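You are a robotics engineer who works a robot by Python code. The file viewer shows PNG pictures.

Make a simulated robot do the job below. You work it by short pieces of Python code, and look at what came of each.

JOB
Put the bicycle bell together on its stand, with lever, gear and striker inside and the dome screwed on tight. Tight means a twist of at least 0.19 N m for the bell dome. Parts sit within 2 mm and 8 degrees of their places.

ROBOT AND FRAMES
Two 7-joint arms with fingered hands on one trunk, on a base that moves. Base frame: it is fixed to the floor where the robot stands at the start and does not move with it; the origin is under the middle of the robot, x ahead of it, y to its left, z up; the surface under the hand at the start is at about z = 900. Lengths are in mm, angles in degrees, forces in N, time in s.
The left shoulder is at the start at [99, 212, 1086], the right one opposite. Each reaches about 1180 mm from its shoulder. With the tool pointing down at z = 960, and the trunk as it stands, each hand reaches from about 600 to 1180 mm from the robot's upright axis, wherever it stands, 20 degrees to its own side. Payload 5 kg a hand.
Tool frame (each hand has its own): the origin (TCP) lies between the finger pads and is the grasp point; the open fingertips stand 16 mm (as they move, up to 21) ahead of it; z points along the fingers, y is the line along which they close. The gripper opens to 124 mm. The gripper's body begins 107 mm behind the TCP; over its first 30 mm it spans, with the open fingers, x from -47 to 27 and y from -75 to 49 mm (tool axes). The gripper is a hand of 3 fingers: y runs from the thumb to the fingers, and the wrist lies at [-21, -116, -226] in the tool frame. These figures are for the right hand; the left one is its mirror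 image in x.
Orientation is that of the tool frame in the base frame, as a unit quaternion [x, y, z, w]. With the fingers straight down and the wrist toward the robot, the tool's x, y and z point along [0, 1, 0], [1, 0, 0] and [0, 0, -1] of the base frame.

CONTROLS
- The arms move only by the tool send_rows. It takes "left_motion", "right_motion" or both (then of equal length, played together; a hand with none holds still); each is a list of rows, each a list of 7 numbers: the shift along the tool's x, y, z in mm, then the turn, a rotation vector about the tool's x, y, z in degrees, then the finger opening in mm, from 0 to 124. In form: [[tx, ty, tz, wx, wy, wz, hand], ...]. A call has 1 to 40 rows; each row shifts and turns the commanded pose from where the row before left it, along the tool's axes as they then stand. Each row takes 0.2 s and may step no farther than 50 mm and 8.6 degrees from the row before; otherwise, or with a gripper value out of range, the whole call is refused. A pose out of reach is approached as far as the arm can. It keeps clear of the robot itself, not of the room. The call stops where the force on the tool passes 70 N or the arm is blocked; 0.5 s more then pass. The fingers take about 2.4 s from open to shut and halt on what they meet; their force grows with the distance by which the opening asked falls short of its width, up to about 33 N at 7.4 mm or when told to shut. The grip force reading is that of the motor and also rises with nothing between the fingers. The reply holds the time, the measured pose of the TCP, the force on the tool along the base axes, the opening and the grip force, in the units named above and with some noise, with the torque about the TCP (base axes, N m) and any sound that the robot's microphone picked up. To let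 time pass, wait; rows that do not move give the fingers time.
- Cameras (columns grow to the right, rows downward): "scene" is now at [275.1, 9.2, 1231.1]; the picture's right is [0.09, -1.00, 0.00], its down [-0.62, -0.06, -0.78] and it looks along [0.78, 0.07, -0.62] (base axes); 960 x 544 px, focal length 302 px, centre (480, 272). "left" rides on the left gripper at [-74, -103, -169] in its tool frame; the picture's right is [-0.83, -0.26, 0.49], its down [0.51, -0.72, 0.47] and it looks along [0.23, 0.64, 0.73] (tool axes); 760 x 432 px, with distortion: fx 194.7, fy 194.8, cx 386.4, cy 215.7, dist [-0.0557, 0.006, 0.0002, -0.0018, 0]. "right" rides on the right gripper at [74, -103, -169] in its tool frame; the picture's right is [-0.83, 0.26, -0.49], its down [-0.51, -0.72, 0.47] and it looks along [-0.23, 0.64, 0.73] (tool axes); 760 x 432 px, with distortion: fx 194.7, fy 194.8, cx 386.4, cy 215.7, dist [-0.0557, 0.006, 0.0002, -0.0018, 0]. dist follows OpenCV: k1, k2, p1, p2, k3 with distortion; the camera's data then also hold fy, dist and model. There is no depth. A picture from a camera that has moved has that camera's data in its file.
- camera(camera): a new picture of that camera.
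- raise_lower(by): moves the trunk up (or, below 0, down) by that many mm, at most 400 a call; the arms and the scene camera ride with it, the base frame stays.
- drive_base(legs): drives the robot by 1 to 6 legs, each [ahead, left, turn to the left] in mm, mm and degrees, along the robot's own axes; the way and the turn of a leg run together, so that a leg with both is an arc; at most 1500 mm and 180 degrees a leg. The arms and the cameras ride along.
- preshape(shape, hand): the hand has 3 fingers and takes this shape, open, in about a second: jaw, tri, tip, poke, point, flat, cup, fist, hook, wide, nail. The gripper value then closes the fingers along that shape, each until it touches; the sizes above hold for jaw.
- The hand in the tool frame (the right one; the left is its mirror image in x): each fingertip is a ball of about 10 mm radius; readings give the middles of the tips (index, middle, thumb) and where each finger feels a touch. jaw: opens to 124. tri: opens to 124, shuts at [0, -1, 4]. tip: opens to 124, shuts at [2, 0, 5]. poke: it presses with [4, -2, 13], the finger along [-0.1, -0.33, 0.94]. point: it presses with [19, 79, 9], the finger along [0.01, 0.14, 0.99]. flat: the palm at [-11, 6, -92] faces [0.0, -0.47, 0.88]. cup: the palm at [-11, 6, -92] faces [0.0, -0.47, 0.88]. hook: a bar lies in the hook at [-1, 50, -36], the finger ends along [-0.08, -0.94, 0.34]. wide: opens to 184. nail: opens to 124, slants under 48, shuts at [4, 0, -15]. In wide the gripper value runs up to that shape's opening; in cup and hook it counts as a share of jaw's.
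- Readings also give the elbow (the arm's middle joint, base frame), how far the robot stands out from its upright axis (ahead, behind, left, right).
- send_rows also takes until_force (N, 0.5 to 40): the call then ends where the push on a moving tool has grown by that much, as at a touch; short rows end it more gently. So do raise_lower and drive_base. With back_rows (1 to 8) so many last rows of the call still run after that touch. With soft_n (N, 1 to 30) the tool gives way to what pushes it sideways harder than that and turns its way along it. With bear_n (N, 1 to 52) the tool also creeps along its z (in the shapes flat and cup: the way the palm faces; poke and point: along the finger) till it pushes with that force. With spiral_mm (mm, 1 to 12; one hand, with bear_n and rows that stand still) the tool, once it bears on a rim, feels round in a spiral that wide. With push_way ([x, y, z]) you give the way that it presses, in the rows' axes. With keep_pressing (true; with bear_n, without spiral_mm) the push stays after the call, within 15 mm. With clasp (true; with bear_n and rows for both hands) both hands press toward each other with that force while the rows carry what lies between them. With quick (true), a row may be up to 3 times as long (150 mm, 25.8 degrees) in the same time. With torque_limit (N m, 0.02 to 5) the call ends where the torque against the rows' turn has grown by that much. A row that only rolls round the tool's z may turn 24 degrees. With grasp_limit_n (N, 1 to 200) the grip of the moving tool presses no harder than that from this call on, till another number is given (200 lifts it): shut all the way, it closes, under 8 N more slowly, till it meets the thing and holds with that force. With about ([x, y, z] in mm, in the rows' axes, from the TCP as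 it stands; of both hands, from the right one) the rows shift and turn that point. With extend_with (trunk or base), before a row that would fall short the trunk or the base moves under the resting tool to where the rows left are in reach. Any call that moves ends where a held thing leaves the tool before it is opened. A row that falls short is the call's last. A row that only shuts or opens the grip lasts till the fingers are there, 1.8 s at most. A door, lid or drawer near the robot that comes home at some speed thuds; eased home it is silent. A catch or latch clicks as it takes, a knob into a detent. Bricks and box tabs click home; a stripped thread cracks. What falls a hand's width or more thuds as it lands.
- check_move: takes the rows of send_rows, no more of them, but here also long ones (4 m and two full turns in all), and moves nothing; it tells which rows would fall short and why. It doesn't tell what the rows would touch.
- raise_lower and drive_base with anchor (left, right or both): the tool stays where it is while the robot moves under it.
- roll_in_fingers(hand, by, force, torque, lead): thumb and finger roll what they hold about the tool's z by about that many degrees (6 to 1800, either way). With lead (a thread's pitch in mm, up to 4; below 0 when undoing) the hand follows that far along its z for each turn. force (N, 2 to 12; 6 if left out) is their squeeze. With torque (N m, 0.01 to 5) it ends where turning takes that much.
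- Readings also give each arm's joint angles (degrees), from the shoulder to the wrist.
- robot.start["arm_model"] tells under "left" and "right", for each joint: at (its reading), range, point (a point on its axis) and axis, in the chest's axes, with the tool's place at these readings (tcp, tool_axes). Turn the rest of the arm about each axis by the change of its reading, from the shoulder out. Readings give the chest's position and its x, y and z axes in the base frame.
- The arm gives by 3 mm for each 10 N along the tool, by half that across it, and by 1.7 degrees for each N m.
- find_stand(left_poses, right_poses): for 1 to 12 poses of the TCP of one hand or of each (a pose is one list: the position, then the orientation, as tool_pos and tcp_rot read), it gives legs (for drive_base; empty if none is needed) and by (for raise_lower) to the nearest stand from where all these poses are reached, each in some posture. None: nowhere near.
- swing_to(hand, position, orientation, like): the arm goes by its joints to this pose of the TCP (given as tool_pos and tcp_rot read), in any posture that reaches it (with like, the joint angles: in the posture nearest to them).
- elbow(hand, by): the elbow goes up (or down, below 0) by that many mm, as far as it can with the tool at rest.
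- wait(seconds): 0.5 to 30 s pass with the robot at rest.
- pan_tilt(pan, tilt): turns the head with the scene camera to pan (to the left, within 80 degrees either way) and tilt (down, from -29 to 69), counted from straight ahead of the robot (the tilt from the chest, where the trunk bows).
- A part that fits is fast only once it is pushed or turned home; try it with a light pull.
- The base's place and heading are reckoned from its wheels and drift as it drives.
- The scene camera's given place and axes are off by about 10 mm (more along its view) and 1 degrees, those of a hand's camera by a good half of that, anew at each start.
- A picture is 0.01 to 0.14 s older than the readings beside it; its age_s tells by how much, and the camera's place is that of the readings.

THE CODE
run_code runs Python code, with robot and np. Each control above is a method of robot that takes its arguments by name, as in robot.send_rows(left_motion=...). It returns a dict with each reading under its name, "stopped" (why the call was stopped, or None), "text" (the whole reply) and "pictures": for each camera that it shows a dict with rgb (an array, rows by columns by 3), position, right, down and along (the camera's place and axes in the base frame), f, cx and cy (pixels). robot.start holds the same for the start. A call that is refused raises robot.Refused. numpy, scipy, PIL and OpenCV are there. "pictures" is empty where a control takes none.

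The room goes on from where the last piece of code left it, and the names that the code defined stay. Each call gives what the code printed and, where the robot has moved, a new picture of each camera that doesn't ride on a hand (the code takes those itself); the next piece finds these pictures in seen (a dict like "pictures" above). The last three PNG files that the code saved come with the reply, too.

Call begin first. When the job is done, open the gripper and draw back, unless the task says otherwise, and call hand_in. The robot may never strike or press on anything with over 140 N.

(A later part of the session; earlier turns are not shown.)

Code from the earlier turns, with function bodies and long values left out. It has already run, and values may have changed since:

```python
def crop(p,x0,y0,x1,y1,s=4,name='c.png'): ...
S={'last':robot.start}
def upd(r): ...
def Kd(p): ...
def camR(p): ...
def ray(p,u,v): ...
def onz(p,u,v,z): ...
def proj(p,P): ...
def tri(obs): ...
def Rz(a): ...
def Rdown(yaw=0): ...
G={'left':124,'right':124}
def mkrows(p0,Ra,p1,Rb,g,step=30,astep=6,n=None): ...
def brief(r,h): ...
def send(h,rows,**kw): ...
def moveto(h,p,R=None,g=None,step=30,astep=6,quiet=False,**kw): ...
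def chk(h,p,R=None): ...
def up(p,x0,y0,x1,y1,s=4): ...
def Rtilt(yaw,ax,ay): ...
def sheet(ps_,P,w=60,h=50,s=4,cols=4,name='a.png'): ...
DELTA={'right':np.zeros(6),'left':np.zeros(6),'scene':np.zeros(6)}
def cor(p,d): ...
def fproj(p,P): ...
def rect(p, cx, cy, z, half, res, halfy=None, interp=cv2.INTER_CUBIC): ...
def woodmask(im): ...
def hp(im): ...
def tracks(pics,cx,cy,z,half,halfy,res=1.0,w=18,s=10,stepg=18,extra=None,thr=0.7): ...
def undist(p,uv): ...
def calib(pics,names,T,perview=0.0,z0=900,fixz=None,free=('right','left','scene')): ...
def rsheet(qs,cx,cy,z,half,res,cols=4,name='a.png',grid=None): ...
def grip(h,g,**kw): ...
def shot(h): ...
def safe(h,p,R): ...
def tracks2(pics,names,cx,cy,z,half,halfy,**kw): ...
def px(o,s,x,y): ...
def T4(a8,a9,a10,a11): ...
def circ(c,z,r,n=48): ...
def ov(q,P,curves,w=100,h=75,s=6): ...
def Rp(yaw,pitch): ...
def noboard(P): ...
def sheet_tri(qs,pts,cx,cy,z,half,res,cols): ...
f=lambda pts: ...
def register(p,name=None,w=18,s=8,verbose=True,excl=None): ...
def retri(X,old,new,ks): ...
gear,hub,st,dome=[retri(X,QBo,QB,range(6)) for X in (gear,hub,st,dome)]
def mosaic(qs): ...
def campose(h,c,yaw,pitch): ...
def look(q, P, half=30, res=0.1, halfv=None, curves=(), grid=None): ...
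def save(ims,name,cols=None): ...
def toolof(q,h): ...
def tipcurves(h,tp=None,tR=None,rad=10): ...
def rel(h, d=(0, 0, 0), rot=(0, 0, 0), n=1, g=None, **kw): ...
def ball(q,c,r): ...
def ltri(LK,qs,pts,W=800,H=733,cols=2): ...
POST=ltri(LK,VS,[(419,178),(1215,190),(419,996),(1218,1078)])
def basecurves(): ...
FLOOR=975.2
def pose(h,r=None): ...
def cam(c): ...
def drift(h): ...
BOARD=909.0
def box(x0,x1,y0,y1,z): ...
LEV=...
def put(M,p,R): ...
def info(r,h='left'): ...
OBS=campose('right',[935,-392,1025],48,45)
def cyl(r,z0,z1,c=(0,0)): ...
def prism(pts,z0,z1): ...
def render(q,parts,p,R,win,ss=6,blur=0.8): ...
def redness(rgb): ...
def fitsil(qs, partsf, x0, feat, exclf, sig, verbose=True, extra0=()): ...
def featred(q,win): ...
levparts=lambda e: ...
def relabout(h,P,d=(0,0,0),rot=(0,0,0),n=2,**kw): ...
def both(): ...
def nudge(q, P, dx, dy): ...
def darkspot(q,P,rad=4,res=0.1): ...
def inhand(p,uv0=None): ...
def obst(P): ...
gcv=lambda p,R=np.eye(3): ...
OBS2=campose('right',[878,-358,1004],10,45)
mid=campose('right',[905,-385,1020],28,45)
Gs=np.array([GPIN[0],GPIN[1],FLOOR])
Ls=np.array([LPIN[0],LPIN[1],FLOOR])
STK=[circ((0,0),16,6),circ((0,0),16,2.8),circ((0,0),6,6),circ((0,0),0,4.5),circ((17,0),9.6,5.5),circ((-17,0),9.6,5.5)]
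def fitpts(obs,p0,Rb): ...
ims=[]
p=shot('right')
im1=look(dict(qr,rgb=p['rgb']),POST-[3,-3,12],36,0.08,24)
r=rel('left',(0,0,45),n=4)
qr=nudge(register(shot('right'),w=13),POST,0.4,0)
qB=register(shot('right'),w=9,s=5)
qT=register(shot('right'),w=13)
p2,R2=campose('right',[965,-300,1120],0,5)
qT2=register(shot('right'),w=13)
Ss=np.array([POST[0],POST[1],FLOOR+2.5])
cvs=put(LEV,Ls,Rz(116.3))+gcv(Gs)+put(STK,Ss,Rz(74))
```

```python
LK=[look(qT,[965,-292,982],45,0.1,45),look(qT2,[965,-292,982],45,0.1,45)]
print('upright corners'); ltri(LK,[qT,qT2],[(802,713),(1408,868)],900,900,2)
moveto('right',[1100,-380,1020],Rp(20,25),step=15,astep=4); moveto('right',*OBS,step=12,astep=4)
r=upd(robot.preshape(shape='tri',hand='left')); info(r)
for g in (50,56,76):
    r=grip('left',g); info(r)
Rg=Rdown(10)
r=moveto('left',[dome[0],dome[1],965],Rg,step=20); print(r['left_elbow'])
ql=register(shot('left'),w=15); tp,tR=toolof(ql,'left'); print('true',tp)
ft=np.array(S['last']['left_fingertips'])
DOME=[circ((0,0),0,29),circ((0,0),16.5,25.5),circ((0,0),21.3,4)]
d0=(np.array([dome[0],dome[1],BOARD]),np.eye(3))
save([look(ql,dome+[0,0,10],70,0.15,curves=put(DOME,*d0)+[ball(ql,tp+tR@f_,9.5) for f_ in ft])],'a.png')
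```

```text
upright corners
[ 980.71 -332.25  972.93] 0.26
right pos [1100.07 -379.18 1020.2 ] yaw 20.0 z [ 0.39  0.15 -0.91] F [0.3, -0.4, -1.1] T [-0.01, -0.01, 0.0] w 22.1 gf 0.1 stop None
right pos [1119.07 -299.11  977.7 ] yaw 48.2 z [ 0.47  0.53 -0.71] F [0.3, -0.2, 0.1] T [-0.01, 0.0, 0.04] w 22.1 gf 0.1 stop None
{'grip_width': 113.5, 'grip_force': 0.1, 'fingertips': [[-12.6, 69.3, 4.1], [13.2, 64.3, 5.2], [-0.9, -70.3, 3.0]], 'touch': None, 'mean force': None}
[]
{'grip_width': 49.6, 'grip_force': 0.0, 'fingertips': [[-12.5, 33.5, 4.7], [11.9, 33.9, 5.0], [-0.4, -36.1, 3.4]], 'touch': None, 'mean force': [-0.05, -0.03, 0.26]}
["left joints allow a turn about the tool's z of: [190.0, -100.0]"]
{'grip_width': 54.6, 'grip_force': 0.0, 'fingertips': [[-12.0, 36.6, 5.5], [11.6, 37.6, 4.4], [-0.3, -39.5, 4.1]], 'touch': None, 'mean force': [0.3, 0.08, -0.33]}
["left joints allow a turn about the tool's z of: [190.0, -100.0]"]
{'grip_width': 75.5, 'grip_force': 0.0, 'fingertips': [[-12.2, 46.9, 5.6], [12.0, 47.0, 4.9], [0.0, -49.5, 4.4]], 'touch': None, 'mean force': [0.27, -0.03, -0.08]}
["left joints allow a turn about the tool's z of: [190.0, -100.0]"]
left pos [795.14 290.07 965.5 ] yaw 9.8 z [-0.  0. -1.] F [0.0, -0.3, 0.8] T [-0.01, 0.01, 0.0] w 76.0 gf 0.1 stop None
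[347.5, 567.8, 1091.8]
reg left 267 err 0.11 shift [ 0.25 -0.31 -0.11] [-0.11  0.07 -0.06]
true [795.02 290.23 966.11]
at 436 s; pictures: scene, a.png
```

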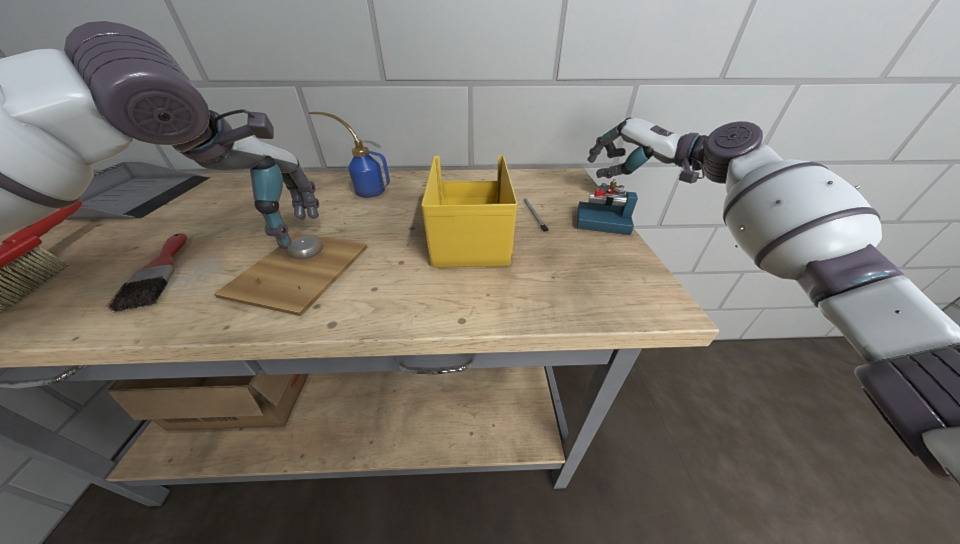

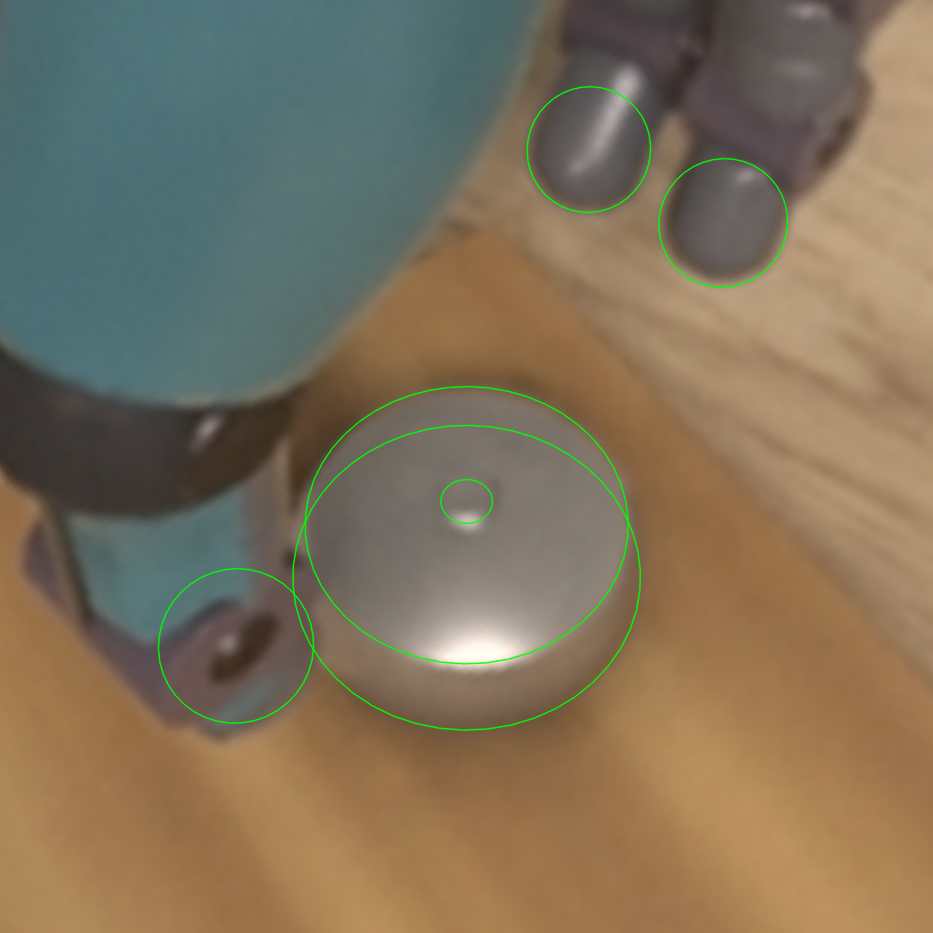

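```python
rel('left',(-0.2,0.8,-35),n=6,until_force=3)
r=rel('left',(0,0,-9),n=12,until_force=2.5); info(r)
rel('left',(0,0,1.0),n=1)
ql=register(shot('left'),w=15); tp,tR=toolof(ql,'left'); print('true',tp); info(S['last'])
G['left']=0
r=send('left',[[0,0,0,0,0,0,0]]*2,grasp_limit_n=8); brief(r,'left'); info(r)
ql=register(shot('left'),w=15); tp,tR=toolof(ql,'left'); print('true',tp); info(S['last'])
im1=look(ql,dome-[0,0,5],50,0.125,curves=put(DOME,*d0))
rel('left',(0,0,6),n=3); rel('left',(0,0,6),n=2); upd(robot.wait(seconds=2))
ql2=register(shot('left'),w=15); tp2,tR2=toolof(ql2,'left'); print('true',tp2); info(S['last'])
save([im1,look(ql2,dome-[0,0,5]+tp2-tp,50,0.125,curves=put(DOME,d0[0]+tp2-tp,d0[1]))],'a.png')
```

```text
left pos [795.23 290.97 930.4 ] yaw 9.8 z [ 0.  0. -1.] F [-0.6, 0.2, 0.4] T [0.01, -0.02, 0.0] w 76.0 gf 0.0 stop None
left pos [795.44 289.77 925.7 ] yaw 9.9 z [ 0.  0. -1.] F [0.0, -0.8, 0.5] T [-0.01, -0.01, -0.01] w 76.6 gf 0.1 stop stopped in row 12 (left hand): the force on the tool changed by as much as was asked; the commanded pose now lies on the row's line, as far along as the tool got
{'grip_width': 76.6, 'grip_force': 0.1, 'fingertips': [[-12.2, 46.9, 5.6], [11.9, 48.9, 5.2], [0.0, -49.5, 4.4]], 'touch': [None, [17.9, 47.2, 15.8], None], 'mean force': None}
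["left joints allow a turn about the tool's z of: [210.0, -120.0]"]
left pos [795.43 291.27 925.8 ] yaw 9.8 z [ 0.  0. -1.] F [-0.3, 0.1, 0.4] T [-0.01, -0.01, 0.03] w 76.7 gf 0.0 stop None
reg left 270 err 0.12 shift [0.67 1.03 0.64] [-0.05  0.06 -0.03]
true [794.68 290.82 926.71]
{'grip_width': 76.7, 'grip_force': 0.1, 'fingertips': [[-12.2, 46.9, 5.6], [11.9, 48.9, 5.2], [0.0, -49.5, 4.4]], 'touch': None, 'mean force': [0.26, -0.06, 0.0]}
[]
left pos [795.43 291.17 926.3 ] yaw 9.8 z [ 0.  0. -1.] F [1.1, -0.7, 0.7] T [0.01, 0.0, -0.01] w 46.0 gf 8.0 stop None
{'grip_width': 46.0, 'grip_force': 8.0, 'fingertips': [[-12.5, 31.2, 4.4], [12.2, 30.7, 4.9], [-0.4, -35.2, 4.2]], 'touch': [[-9.5, 24.2, 6.6], [9.3, 24.9, 7.2], [-0.5, -29.1, 5.8]], 'mean force': [-0.05, 0.0, 0.43]}
["left joints allow a turn about the tool's z of: [210.0, -120.0]"]
reg left 273 err 0.12 shift [0.63 1.05 0.63] [-0.05  0.06 -0.03]
true [794.76 290.76 927.26]
{'grip_width': 46.3, 'grip_force': 7.8, 'fingertips': [[-12.5, 31.2, 4.4], [12.2, 30.7, 4.9], [-0.6, -37.3, 4.9]], 'touch': [[-9.1, 25.0, 7.0], [9.9, 25.5, 6.3], [-0.5, -29.4, 6.8]], 'mean force': [1.27, 0.16, 1.04]}
[]
left pos [794.63 290.87 931.6 ] yaw 9.9 z [ 0.  0. -1.] F [-0.4, 0.2, -0.4] T [0.0, -0.01, -0.02] w 45.7 gf 7.7 stop None
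left pos [795.03 290.27 937.8 ] yaw 9.9 z [-0.  0. -1.] F [-0.6, 0.1, -0.8] T [-0.02, -0.02, 0.01] w 45.7 gf 8.4 stop None
reg left 272 err 0.11 shift [-0.49 -0.06  0.5 ] [-0.01  0.06  0.07]
true [794.72 290.95 938.06]
{'grip_width': 45.7, 'grip_force': 8.5, 'fingertips': [[-12.5, 31.2, 4.4], [12.2, 30.7, 4.9], [-0.6, -37.3, 4.9]], 'touch': [[-9.5, 23.9, 7.2], [10.1, 24.0, 7.6], [-0.2, -28.8, 6.6]], 'mean force': [0.35, -0.14, -0.46]}
[]
at 448 s; pictures: scene, a.png
```

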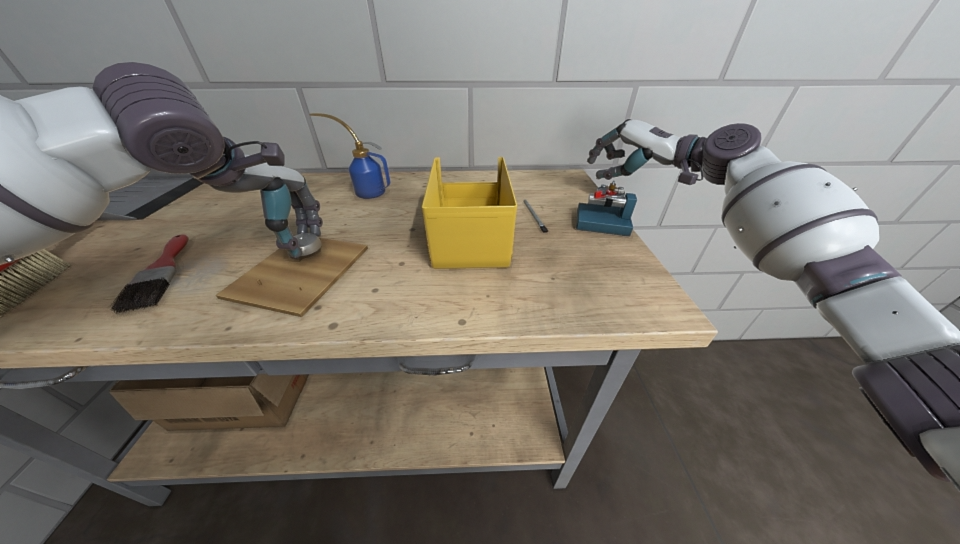

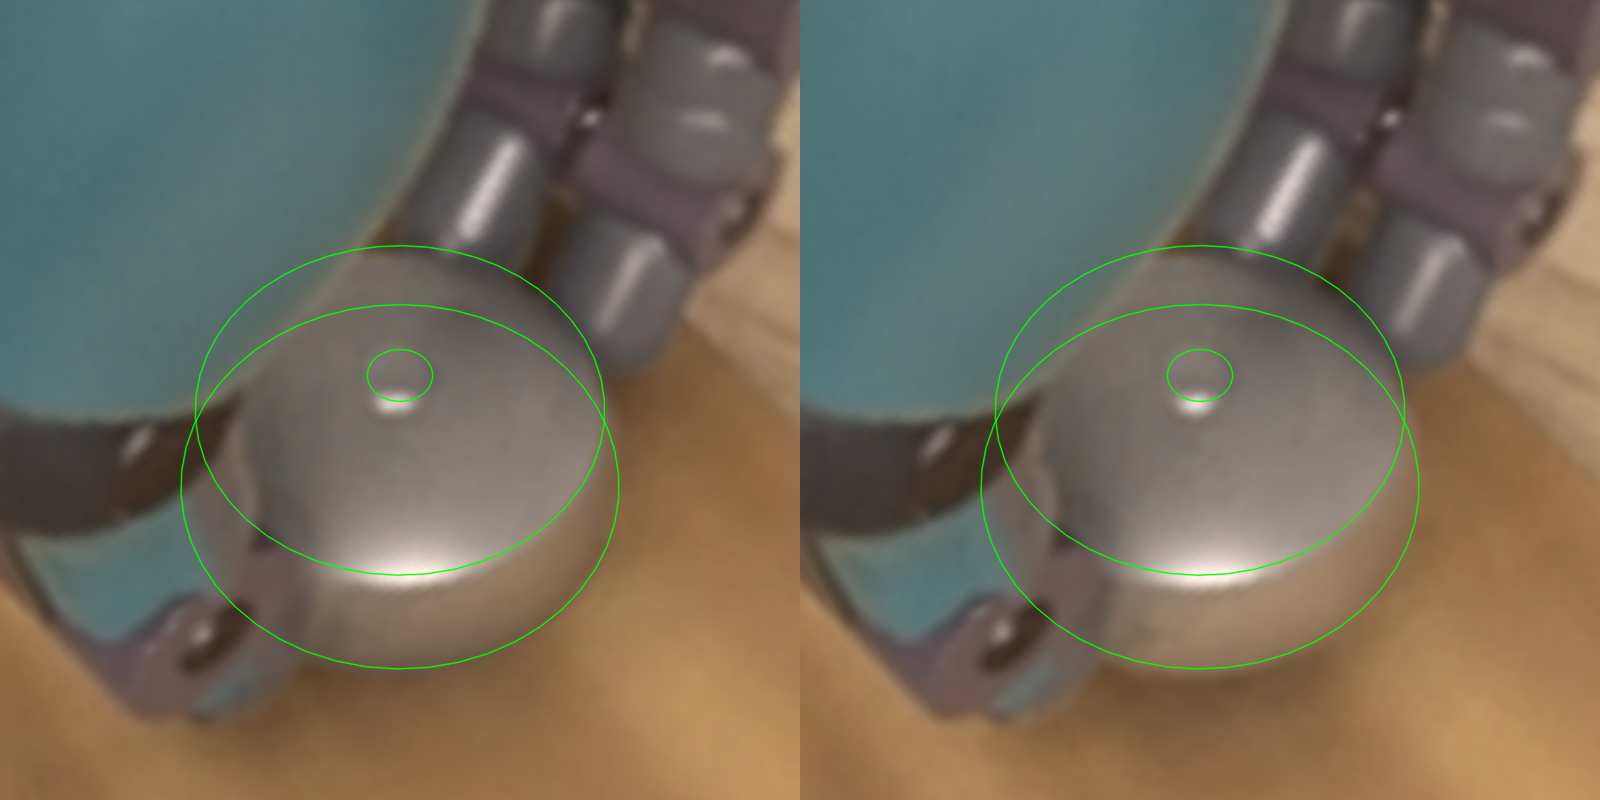

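```python
r=moveto('left',[795,285,1095],Rg,step=18); info(r)
if r.get('left_touch'):
    r=moveto('left',[860,-40,1105],Rg,step=20)
    r=moveto('left',[985,-300,1100],Rg,step=20); info(r)
    p=shot('right'); up(p,150,0,500,260,4).save('b.png')
    r=moveto('left',[POST[0]+1,POST[1],1025],Rg,step=12); info(r)
    qr=nudge(register(shot('right'),w=13),POST,0.4,0); ql=register(shot('left'),w=11,s=6); tp,tR=toolof(ql,'left'); print(tp)
    dp=tp+tR@[0.3,-1,18.2]; print(dp)
    C=POST+[0,0,4]
    LK=[look(qr,C,45,0.1,35),look(ql,C+[0,0,12],45,0.1,35)]
    save(LK+[look(qr,C,45,0.1,35,curves=basecurves()+put(DOME,dp,np.eye(3))),look(ql,C+[0,0,12],45,0.1,35,curves=basecurves()+put(DOME,dp,np.eye(3)))],'a.png',2)
```

```text
left pos [ 795.35  286.87 1094.6 ] yaw 9.8 z [ 0.  0. -1.] F [0.2, 0.5, -0.7] T [0.02, -0.01, 0.03] w 45.6 gf 7.5 stop None
{'grip_width': 45.6, 'grip_force': 7.5, 'fingertips': [[-12.5, 31.2, 4.4], [12.2, 30.7, 4.9], [-0.6, -37.3, 4.9]], 'touch': [[-9.7, 23.7, 7.1], [9.2, 24.5, 8.4], [-0.9, -27.8, 5.4]], 'mean force': None}
["left joints allow a turn about the tool's z of: [170.0, -80.0]"]
left pos [ 859.08  -39.69 1104.7 ] yaw 10.3 z [-0.   -0.01 -1.  ] F [-0.4, -0.3, -0.6] T [0.0, 0.02, -0.01] w 45.6 gf 8.0 stop None
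left pos [ 985.08 -304.22 1101.1 ] yaw 9.9 z [ 0.  0. -1.] F [-0.2, 0.6, -0.5] T [0.03, -0.02, -0.02] w 45.5 gf 8.5 stop None
{'grip_width': 45.5, 'grip_force': 8.5, 'fingertips': [[-12.5, 31.2, 4.4], [12.2, 30.7, 4.9], [-0.2, -36.5, 4.1]], 'touch': [[-9.3, 24.2, 7.2], [10.3, 24.3, 7.7], [-1.2, -28.3, 6.1]], 'mean force': None}
["left joints allow a turn about the tool's z of: [90.0, -40.0]"]
left pos [ 975.15 -294.06 1023.9 ] yaw 9.9 z [ 0.  0. -1.] F [0.4, -1.0, -0.4] T [0.01, -0.04, 0.01] w 45.5 gf 8.0 stop None
{'grip_width': 45.5, 'grip_force': 8.0, 'fingertips': [[-12.5, 31.2, 4.4], [12.2, 30.7, 4.9], [-0.2, -36.5, 4.1]], 'touch': [[-8.8, 23.9, 7.0], [9.9, 24.0, 6.5], [0.4, -28.3, 6.7]], 'mean force': None}
["left joints allow a turn about the tool's z of: [110.0, -50.0]"]
reg right 64 err 0.13 shift [ 0.23  0.65 -0.47] [0.   0.06 0.01]
reg left 21 err 0.13 shift [0.1  0.   0.13] [-0.01 -0.07 -0.04]
[ 973.73 -295.68 1025.23]
[ 972.67 -295.49 1007.03]
at 463 s; pictures: scene, b.png, a.png
```

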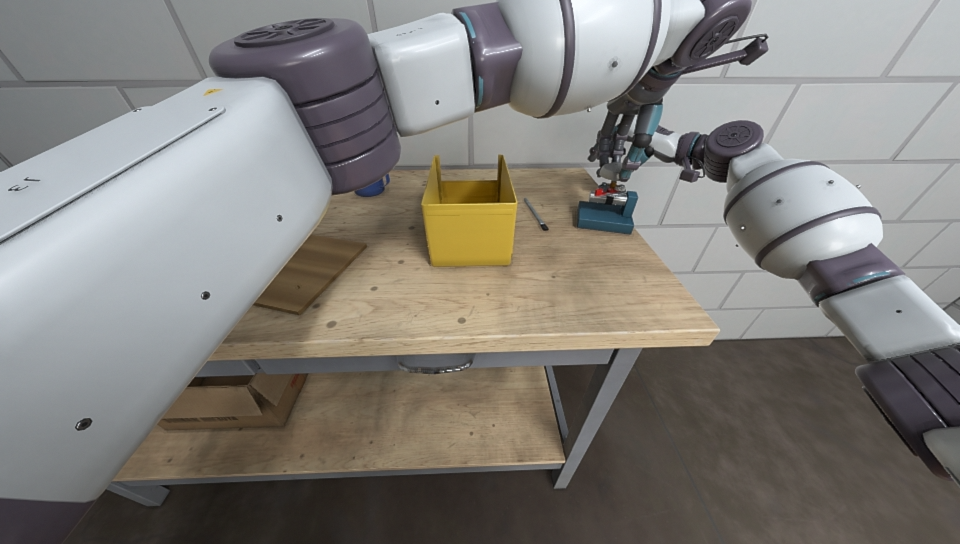

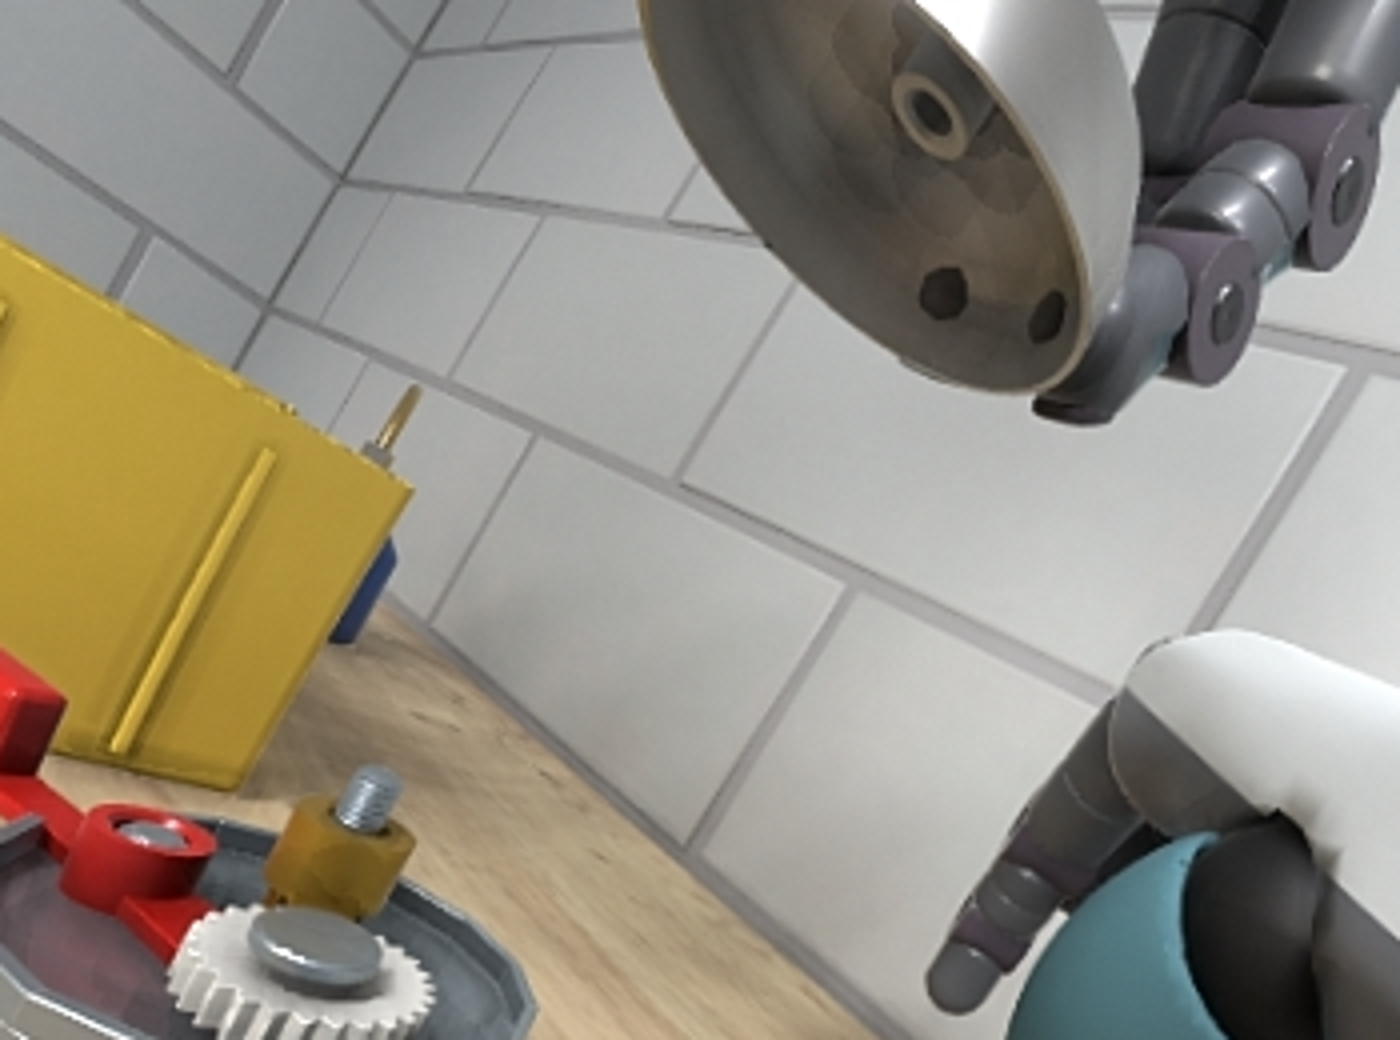

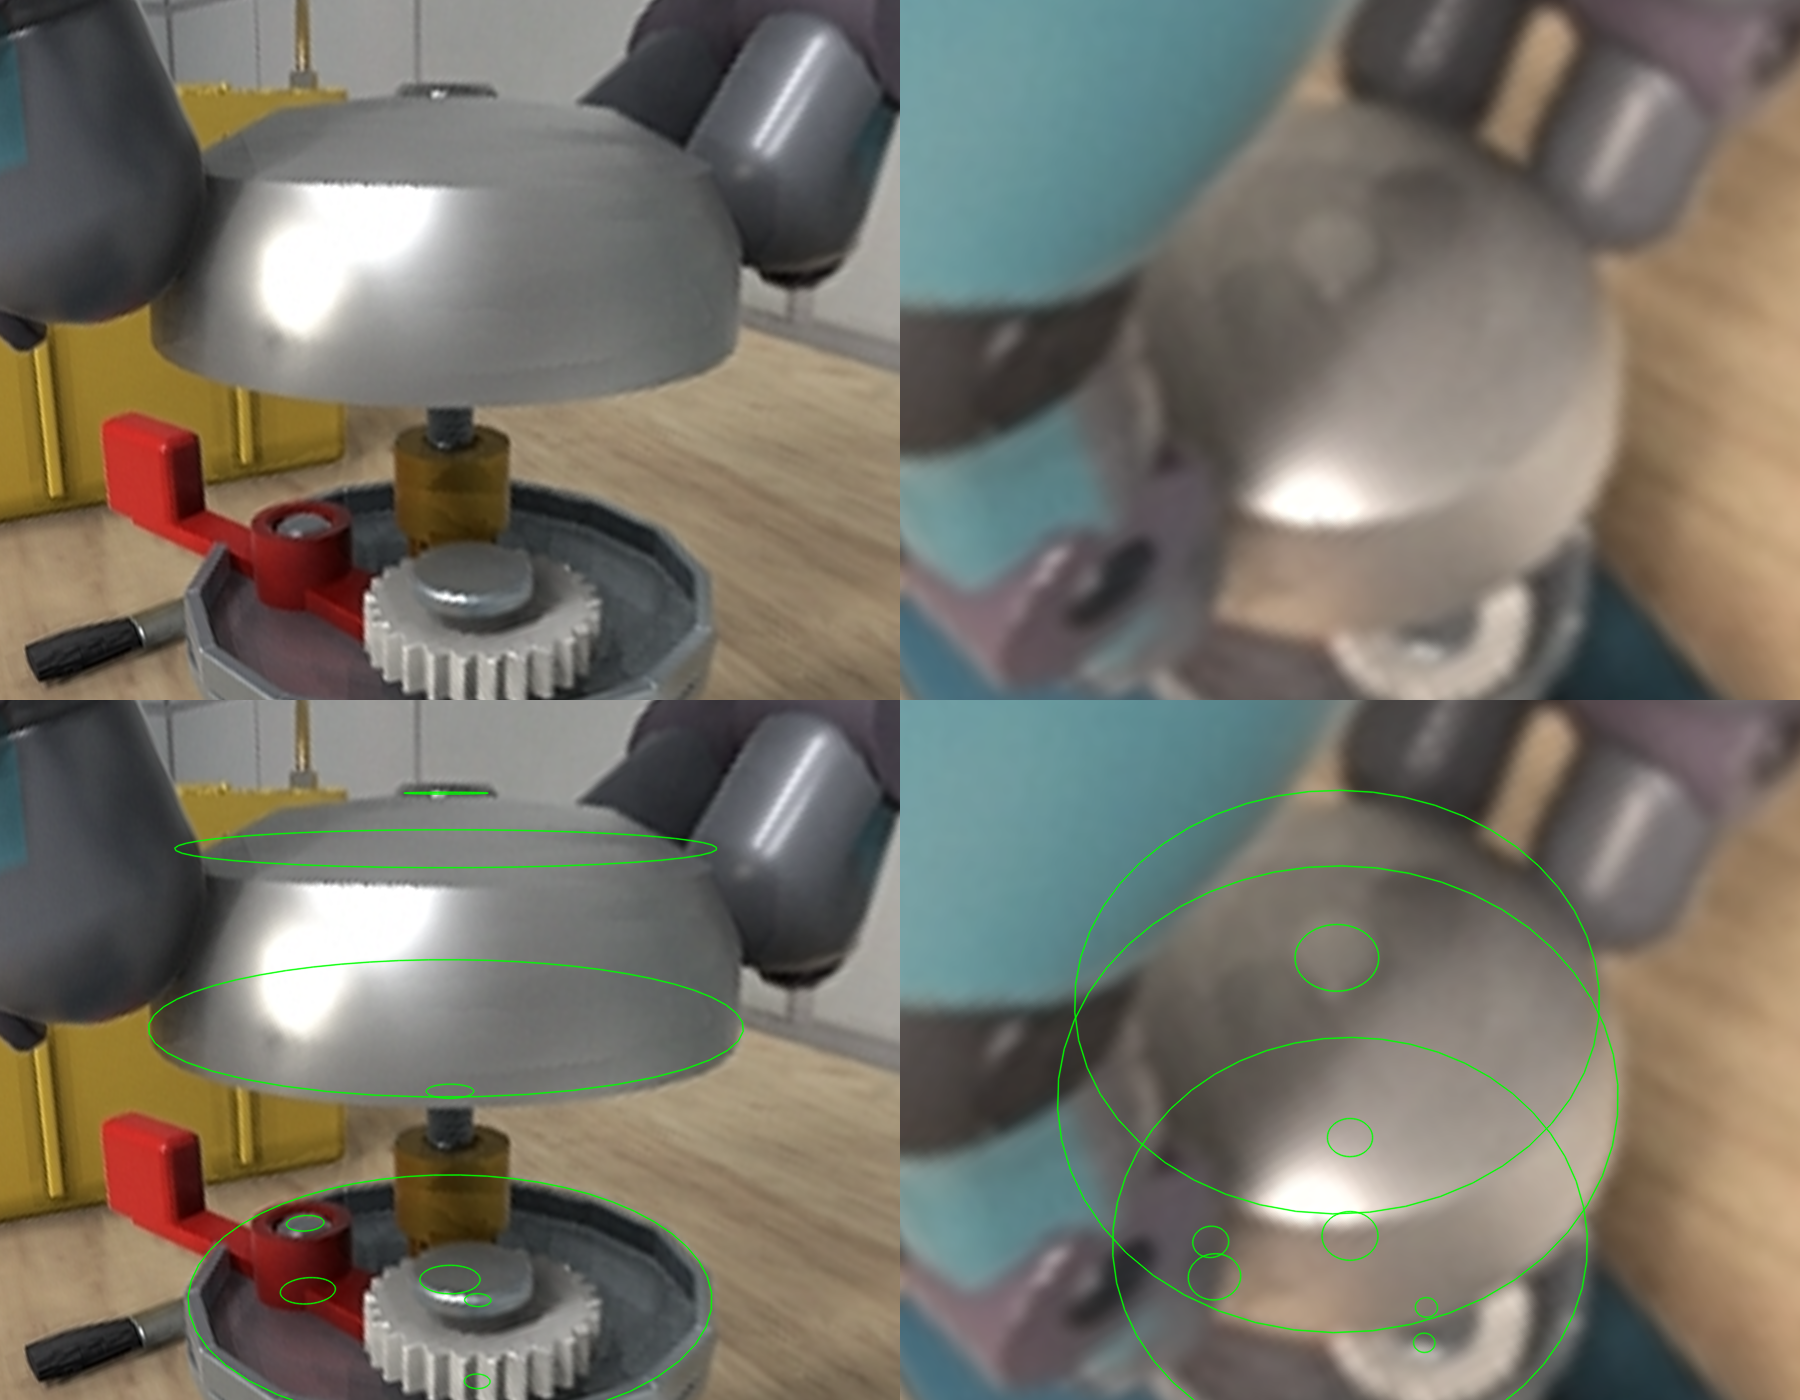

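```python
rel('left',(-0.2,-2.1,-3),n=3)
qrA=nudge(register(shot('right'),w=13),POST,0.4,0)
moveto('right',*mid,step=10,astep=3)
OBS3=campose('right',[875,-352,1008],10,45); moveto('right',*OBS3,step=10,astep=3)
qrB=register(shot('right'),w=9,s=5)
dp=np.array([POST[0],POST[1],1003.5]); C=POST+[0,0,4]
ax=[np.array([POST+[0,0,-25],POST+[0,0,32]])]
LK=[look(qrA,C,40,0.09,32),look(qrB,C,40,0.09,32)]
save(LK+[look(q,C,40,0.09,32,curves=basecurves()+put(DOME,dp,np.eye(3))+ax) for q in (qrA,qrB)],'a.png',2)
```

```text
left pos [ 975.66 -296.35 1021.9 ] yaw 9.9 z [ 0.  0. -1.] F [-0.8, -0.1, -0.6] T [-0.02, -0.01, -0.02] w 45.5 gf 8.1 stop None
reg right 55 err 0.15 shift [ 0.19  0.52 -0.35] [-0.    0.05  0.01]
right pos [1108.3  -361.25  972.1 ] yaw 28.1 z [ 0.62  0.34 -0.71] F [0.4, 0.3, 0.5] T [0.02, -0.01, 0.0] w 22.1 gf 0.0 stop None
right pos [1077.81 -389.27  963.7 ] yaw 9.8 z [ 0.69  0.12 -0.71] F [-1.1, -0.7, 0.1] T [-0.03, 0.0, -0.02] w 22.1 gf 0.1 stop None
reg right 18 err 1.11 shift [ 1.55 -0.91 -1.28] [ 0.23 -0.07  0.11]
at 470 s; pictures: scene, a.png
```

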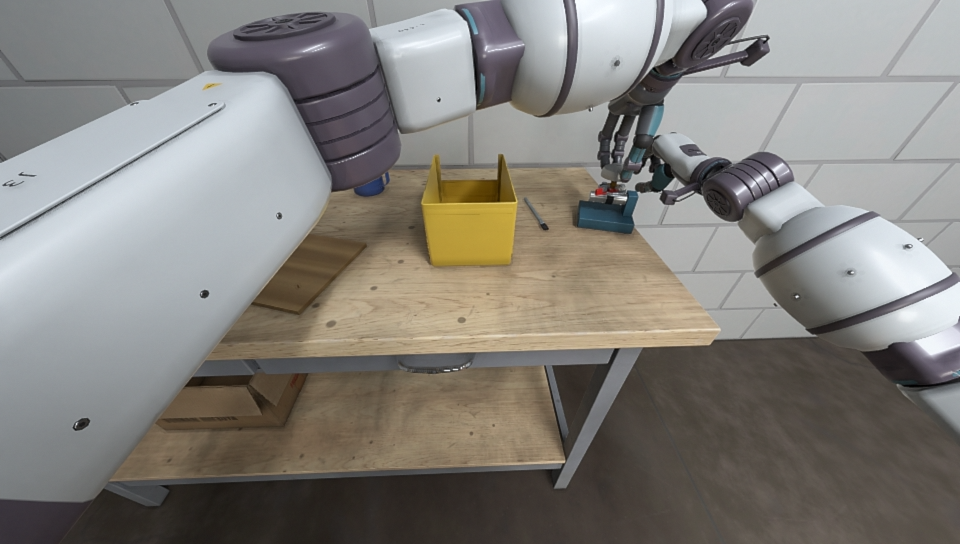

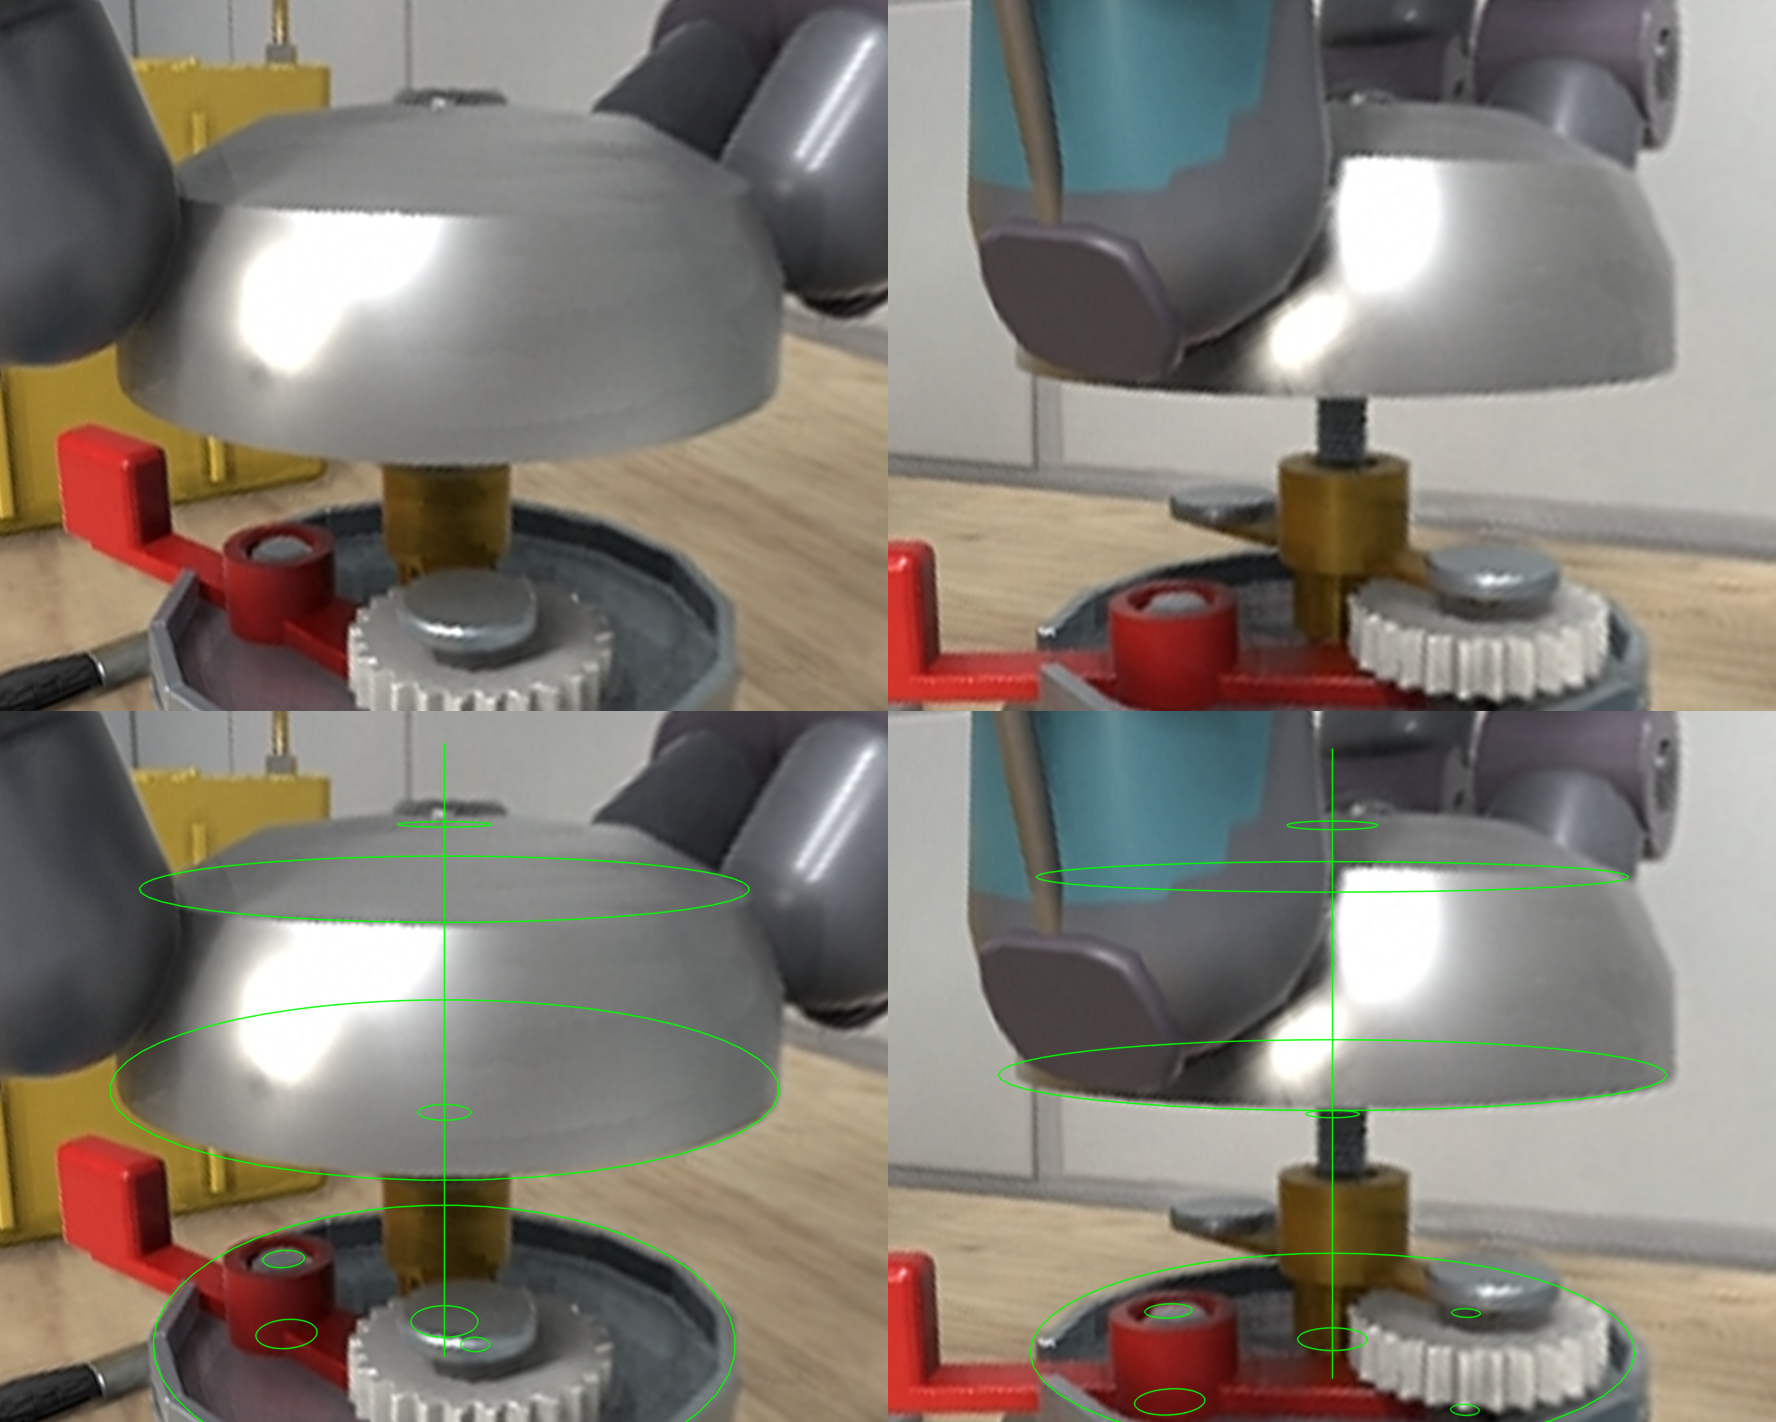

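```python
qB=nudge(cor(shot('right'),DELTA['right']),POST,0,0)
rel('left',(-0.42,0.17,-12),n=6,until_force=2.5)
C=POST+[0,0,-8]
p=shot('right'); info(S['last']); im1=look(dict(qrB,rgb=p['rgb']),C,40,0.09,28,curves=ax)
r=rel('left',(0,0,-12),n=20,until_force=2.5)
p=shot('right'); info(S['last']); im2=look(dict(qrB,rgb=p['rgb']),C,40,0.09,28,curves=ax)
save([im1,im2],'a.png')
```

```text
left pos [ 973.56 -298.06 1010.1 ] yaw 9.9 z [ 0.  0. -1.] F [-0.2, -0.5, -1.1] T [0.0, 0.0, 0.02] w 45.5 gf 8.0 stop None
{'grip_width': 45.5, 'grip_force': 7.9, 'fingertips': [[-12.5, 31.2, 4.4], [12.2, 30.7, 4.9], [-0.2, -36.5, 4.1]], 'touch': [[-9.7, 24.3, 7.3], [10.0, 24.0, 6.6], [0.1, -28.2, 6.2]], 'mean force': [-0.15, 0.0, -0.35]}
[]
left pos [ 974.06 -297.56 1003.7 ] yaw 9.9 z [ 0.  0. -1.] F [0.9, 0.6, 0.6] T [-0.02, -0.01, 0.01] w 45.2 gf 7.9 stop stopped in row 13 (left hand): the force on the tool changed by as much as was asked; the commanded pose now lies on the row's line, as far along as the tool got
{'grip_width': 45.2, 'grip_force': 8.3, 'fingertips': [[-12.4, 30.2, 4.1], [12.2, 30.7, 4.9], [-0.2, -36.5, 4.1]], 'touch': [[-8.8, 23.7, 6.6], [9.8, 24.4, 7.7], [-0.4, -28.7, 5.9]], 'mean force': [0.01, -0.1, 0.7]}
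[]
at 476 s; pictures: scene, a.png
```

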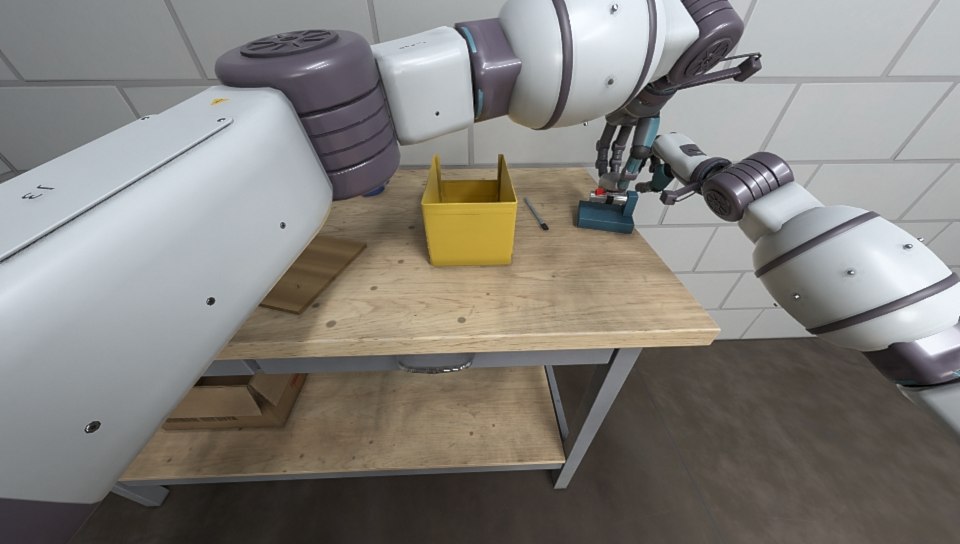

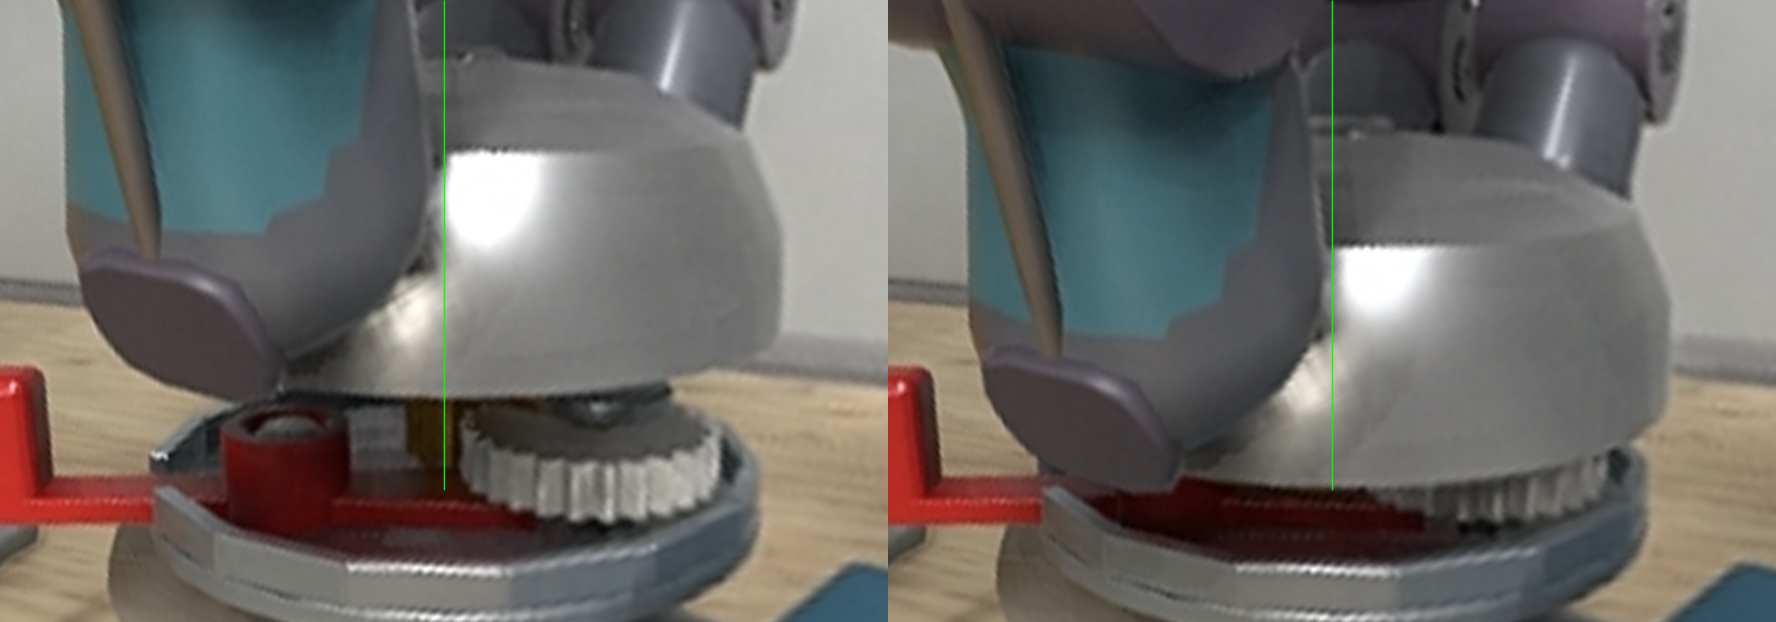

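```python
AB=[0.3,-1.0,0]
def turn(deg,step=6,**kw):
    n=int(np.ceil(abs(deg)/step))
    r=send('left',[[0,0,0,0,0,deg/n,G['left']]]*n,about=AB,**kw); brief(r,'left'); 
    ex=[l for l in r['text'].split('\n') if (':' not in l[:32] and 'joints allow' not in l) or 'sound' in l or 'heard' in l]
    if ex: print(ex)
    return r
def view(half=40,res=0.09,hv=28):
    p=shot('right'); return look(dict(qrB,rgb=p['rgb']),C,half,res,hv,curves=ax)
print(safe('left',pose('left')[0],Rdown(55)))
r=turn(-42,bear_n=2.5); im1=view(); info(S['last'])
r=turn(72,bear_n=3,torque_limit=0.12); im2=view(); info(S['last'])
save([im1,im2],'a.png')
```

```text
True
left pos [ 973.66 -297.76 1005.8 ] yaw 51.7 z [-0.  0. -1.] F [1.0, 0.0, 4.2] T [-0.07, 0.03, -0.05] w 45.2 gf 9.1 stop None
{'grip_width': 45.2, 'grip_force': 7.9, 'fingertips': [[-13.5, 28.8, 4.0], [13.2, 29.8, 5.3], [-0.3, -34.3, 3.1]], 'touch': [[-11.1, 23.2, 7.4], [9.1, 23.2, 6.7], [1.4, -27.5, 6.0]], 'mean force': [0.75, -0.38, 4.08]}
[]
left pos [ 972.56 -298.76 1007.4 ] yaw -19.9 z [ 0.01  0.01 -1.  ] F [1.1, -1.8, 2.3] T [-0.08, -0.01, -0.01] w 44.9 gf 8.3 stop None
{'grip_width': 44.9, 'grip_force': 7.4, 'fingertips': [[-13.1, 29.1, 3.7], [13.2, 29.8, 5.3], [-0.3, -34.3, 3.1]], 'touch': [[-10.9, 22.5, 7.1], [10.3, 24.2, 7.6], [1.0, -27.1, 6.0]], 'mean force': [1.37, -0.66, 3.2]}
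[]
at 482 s; pictures: scene, a.png
```

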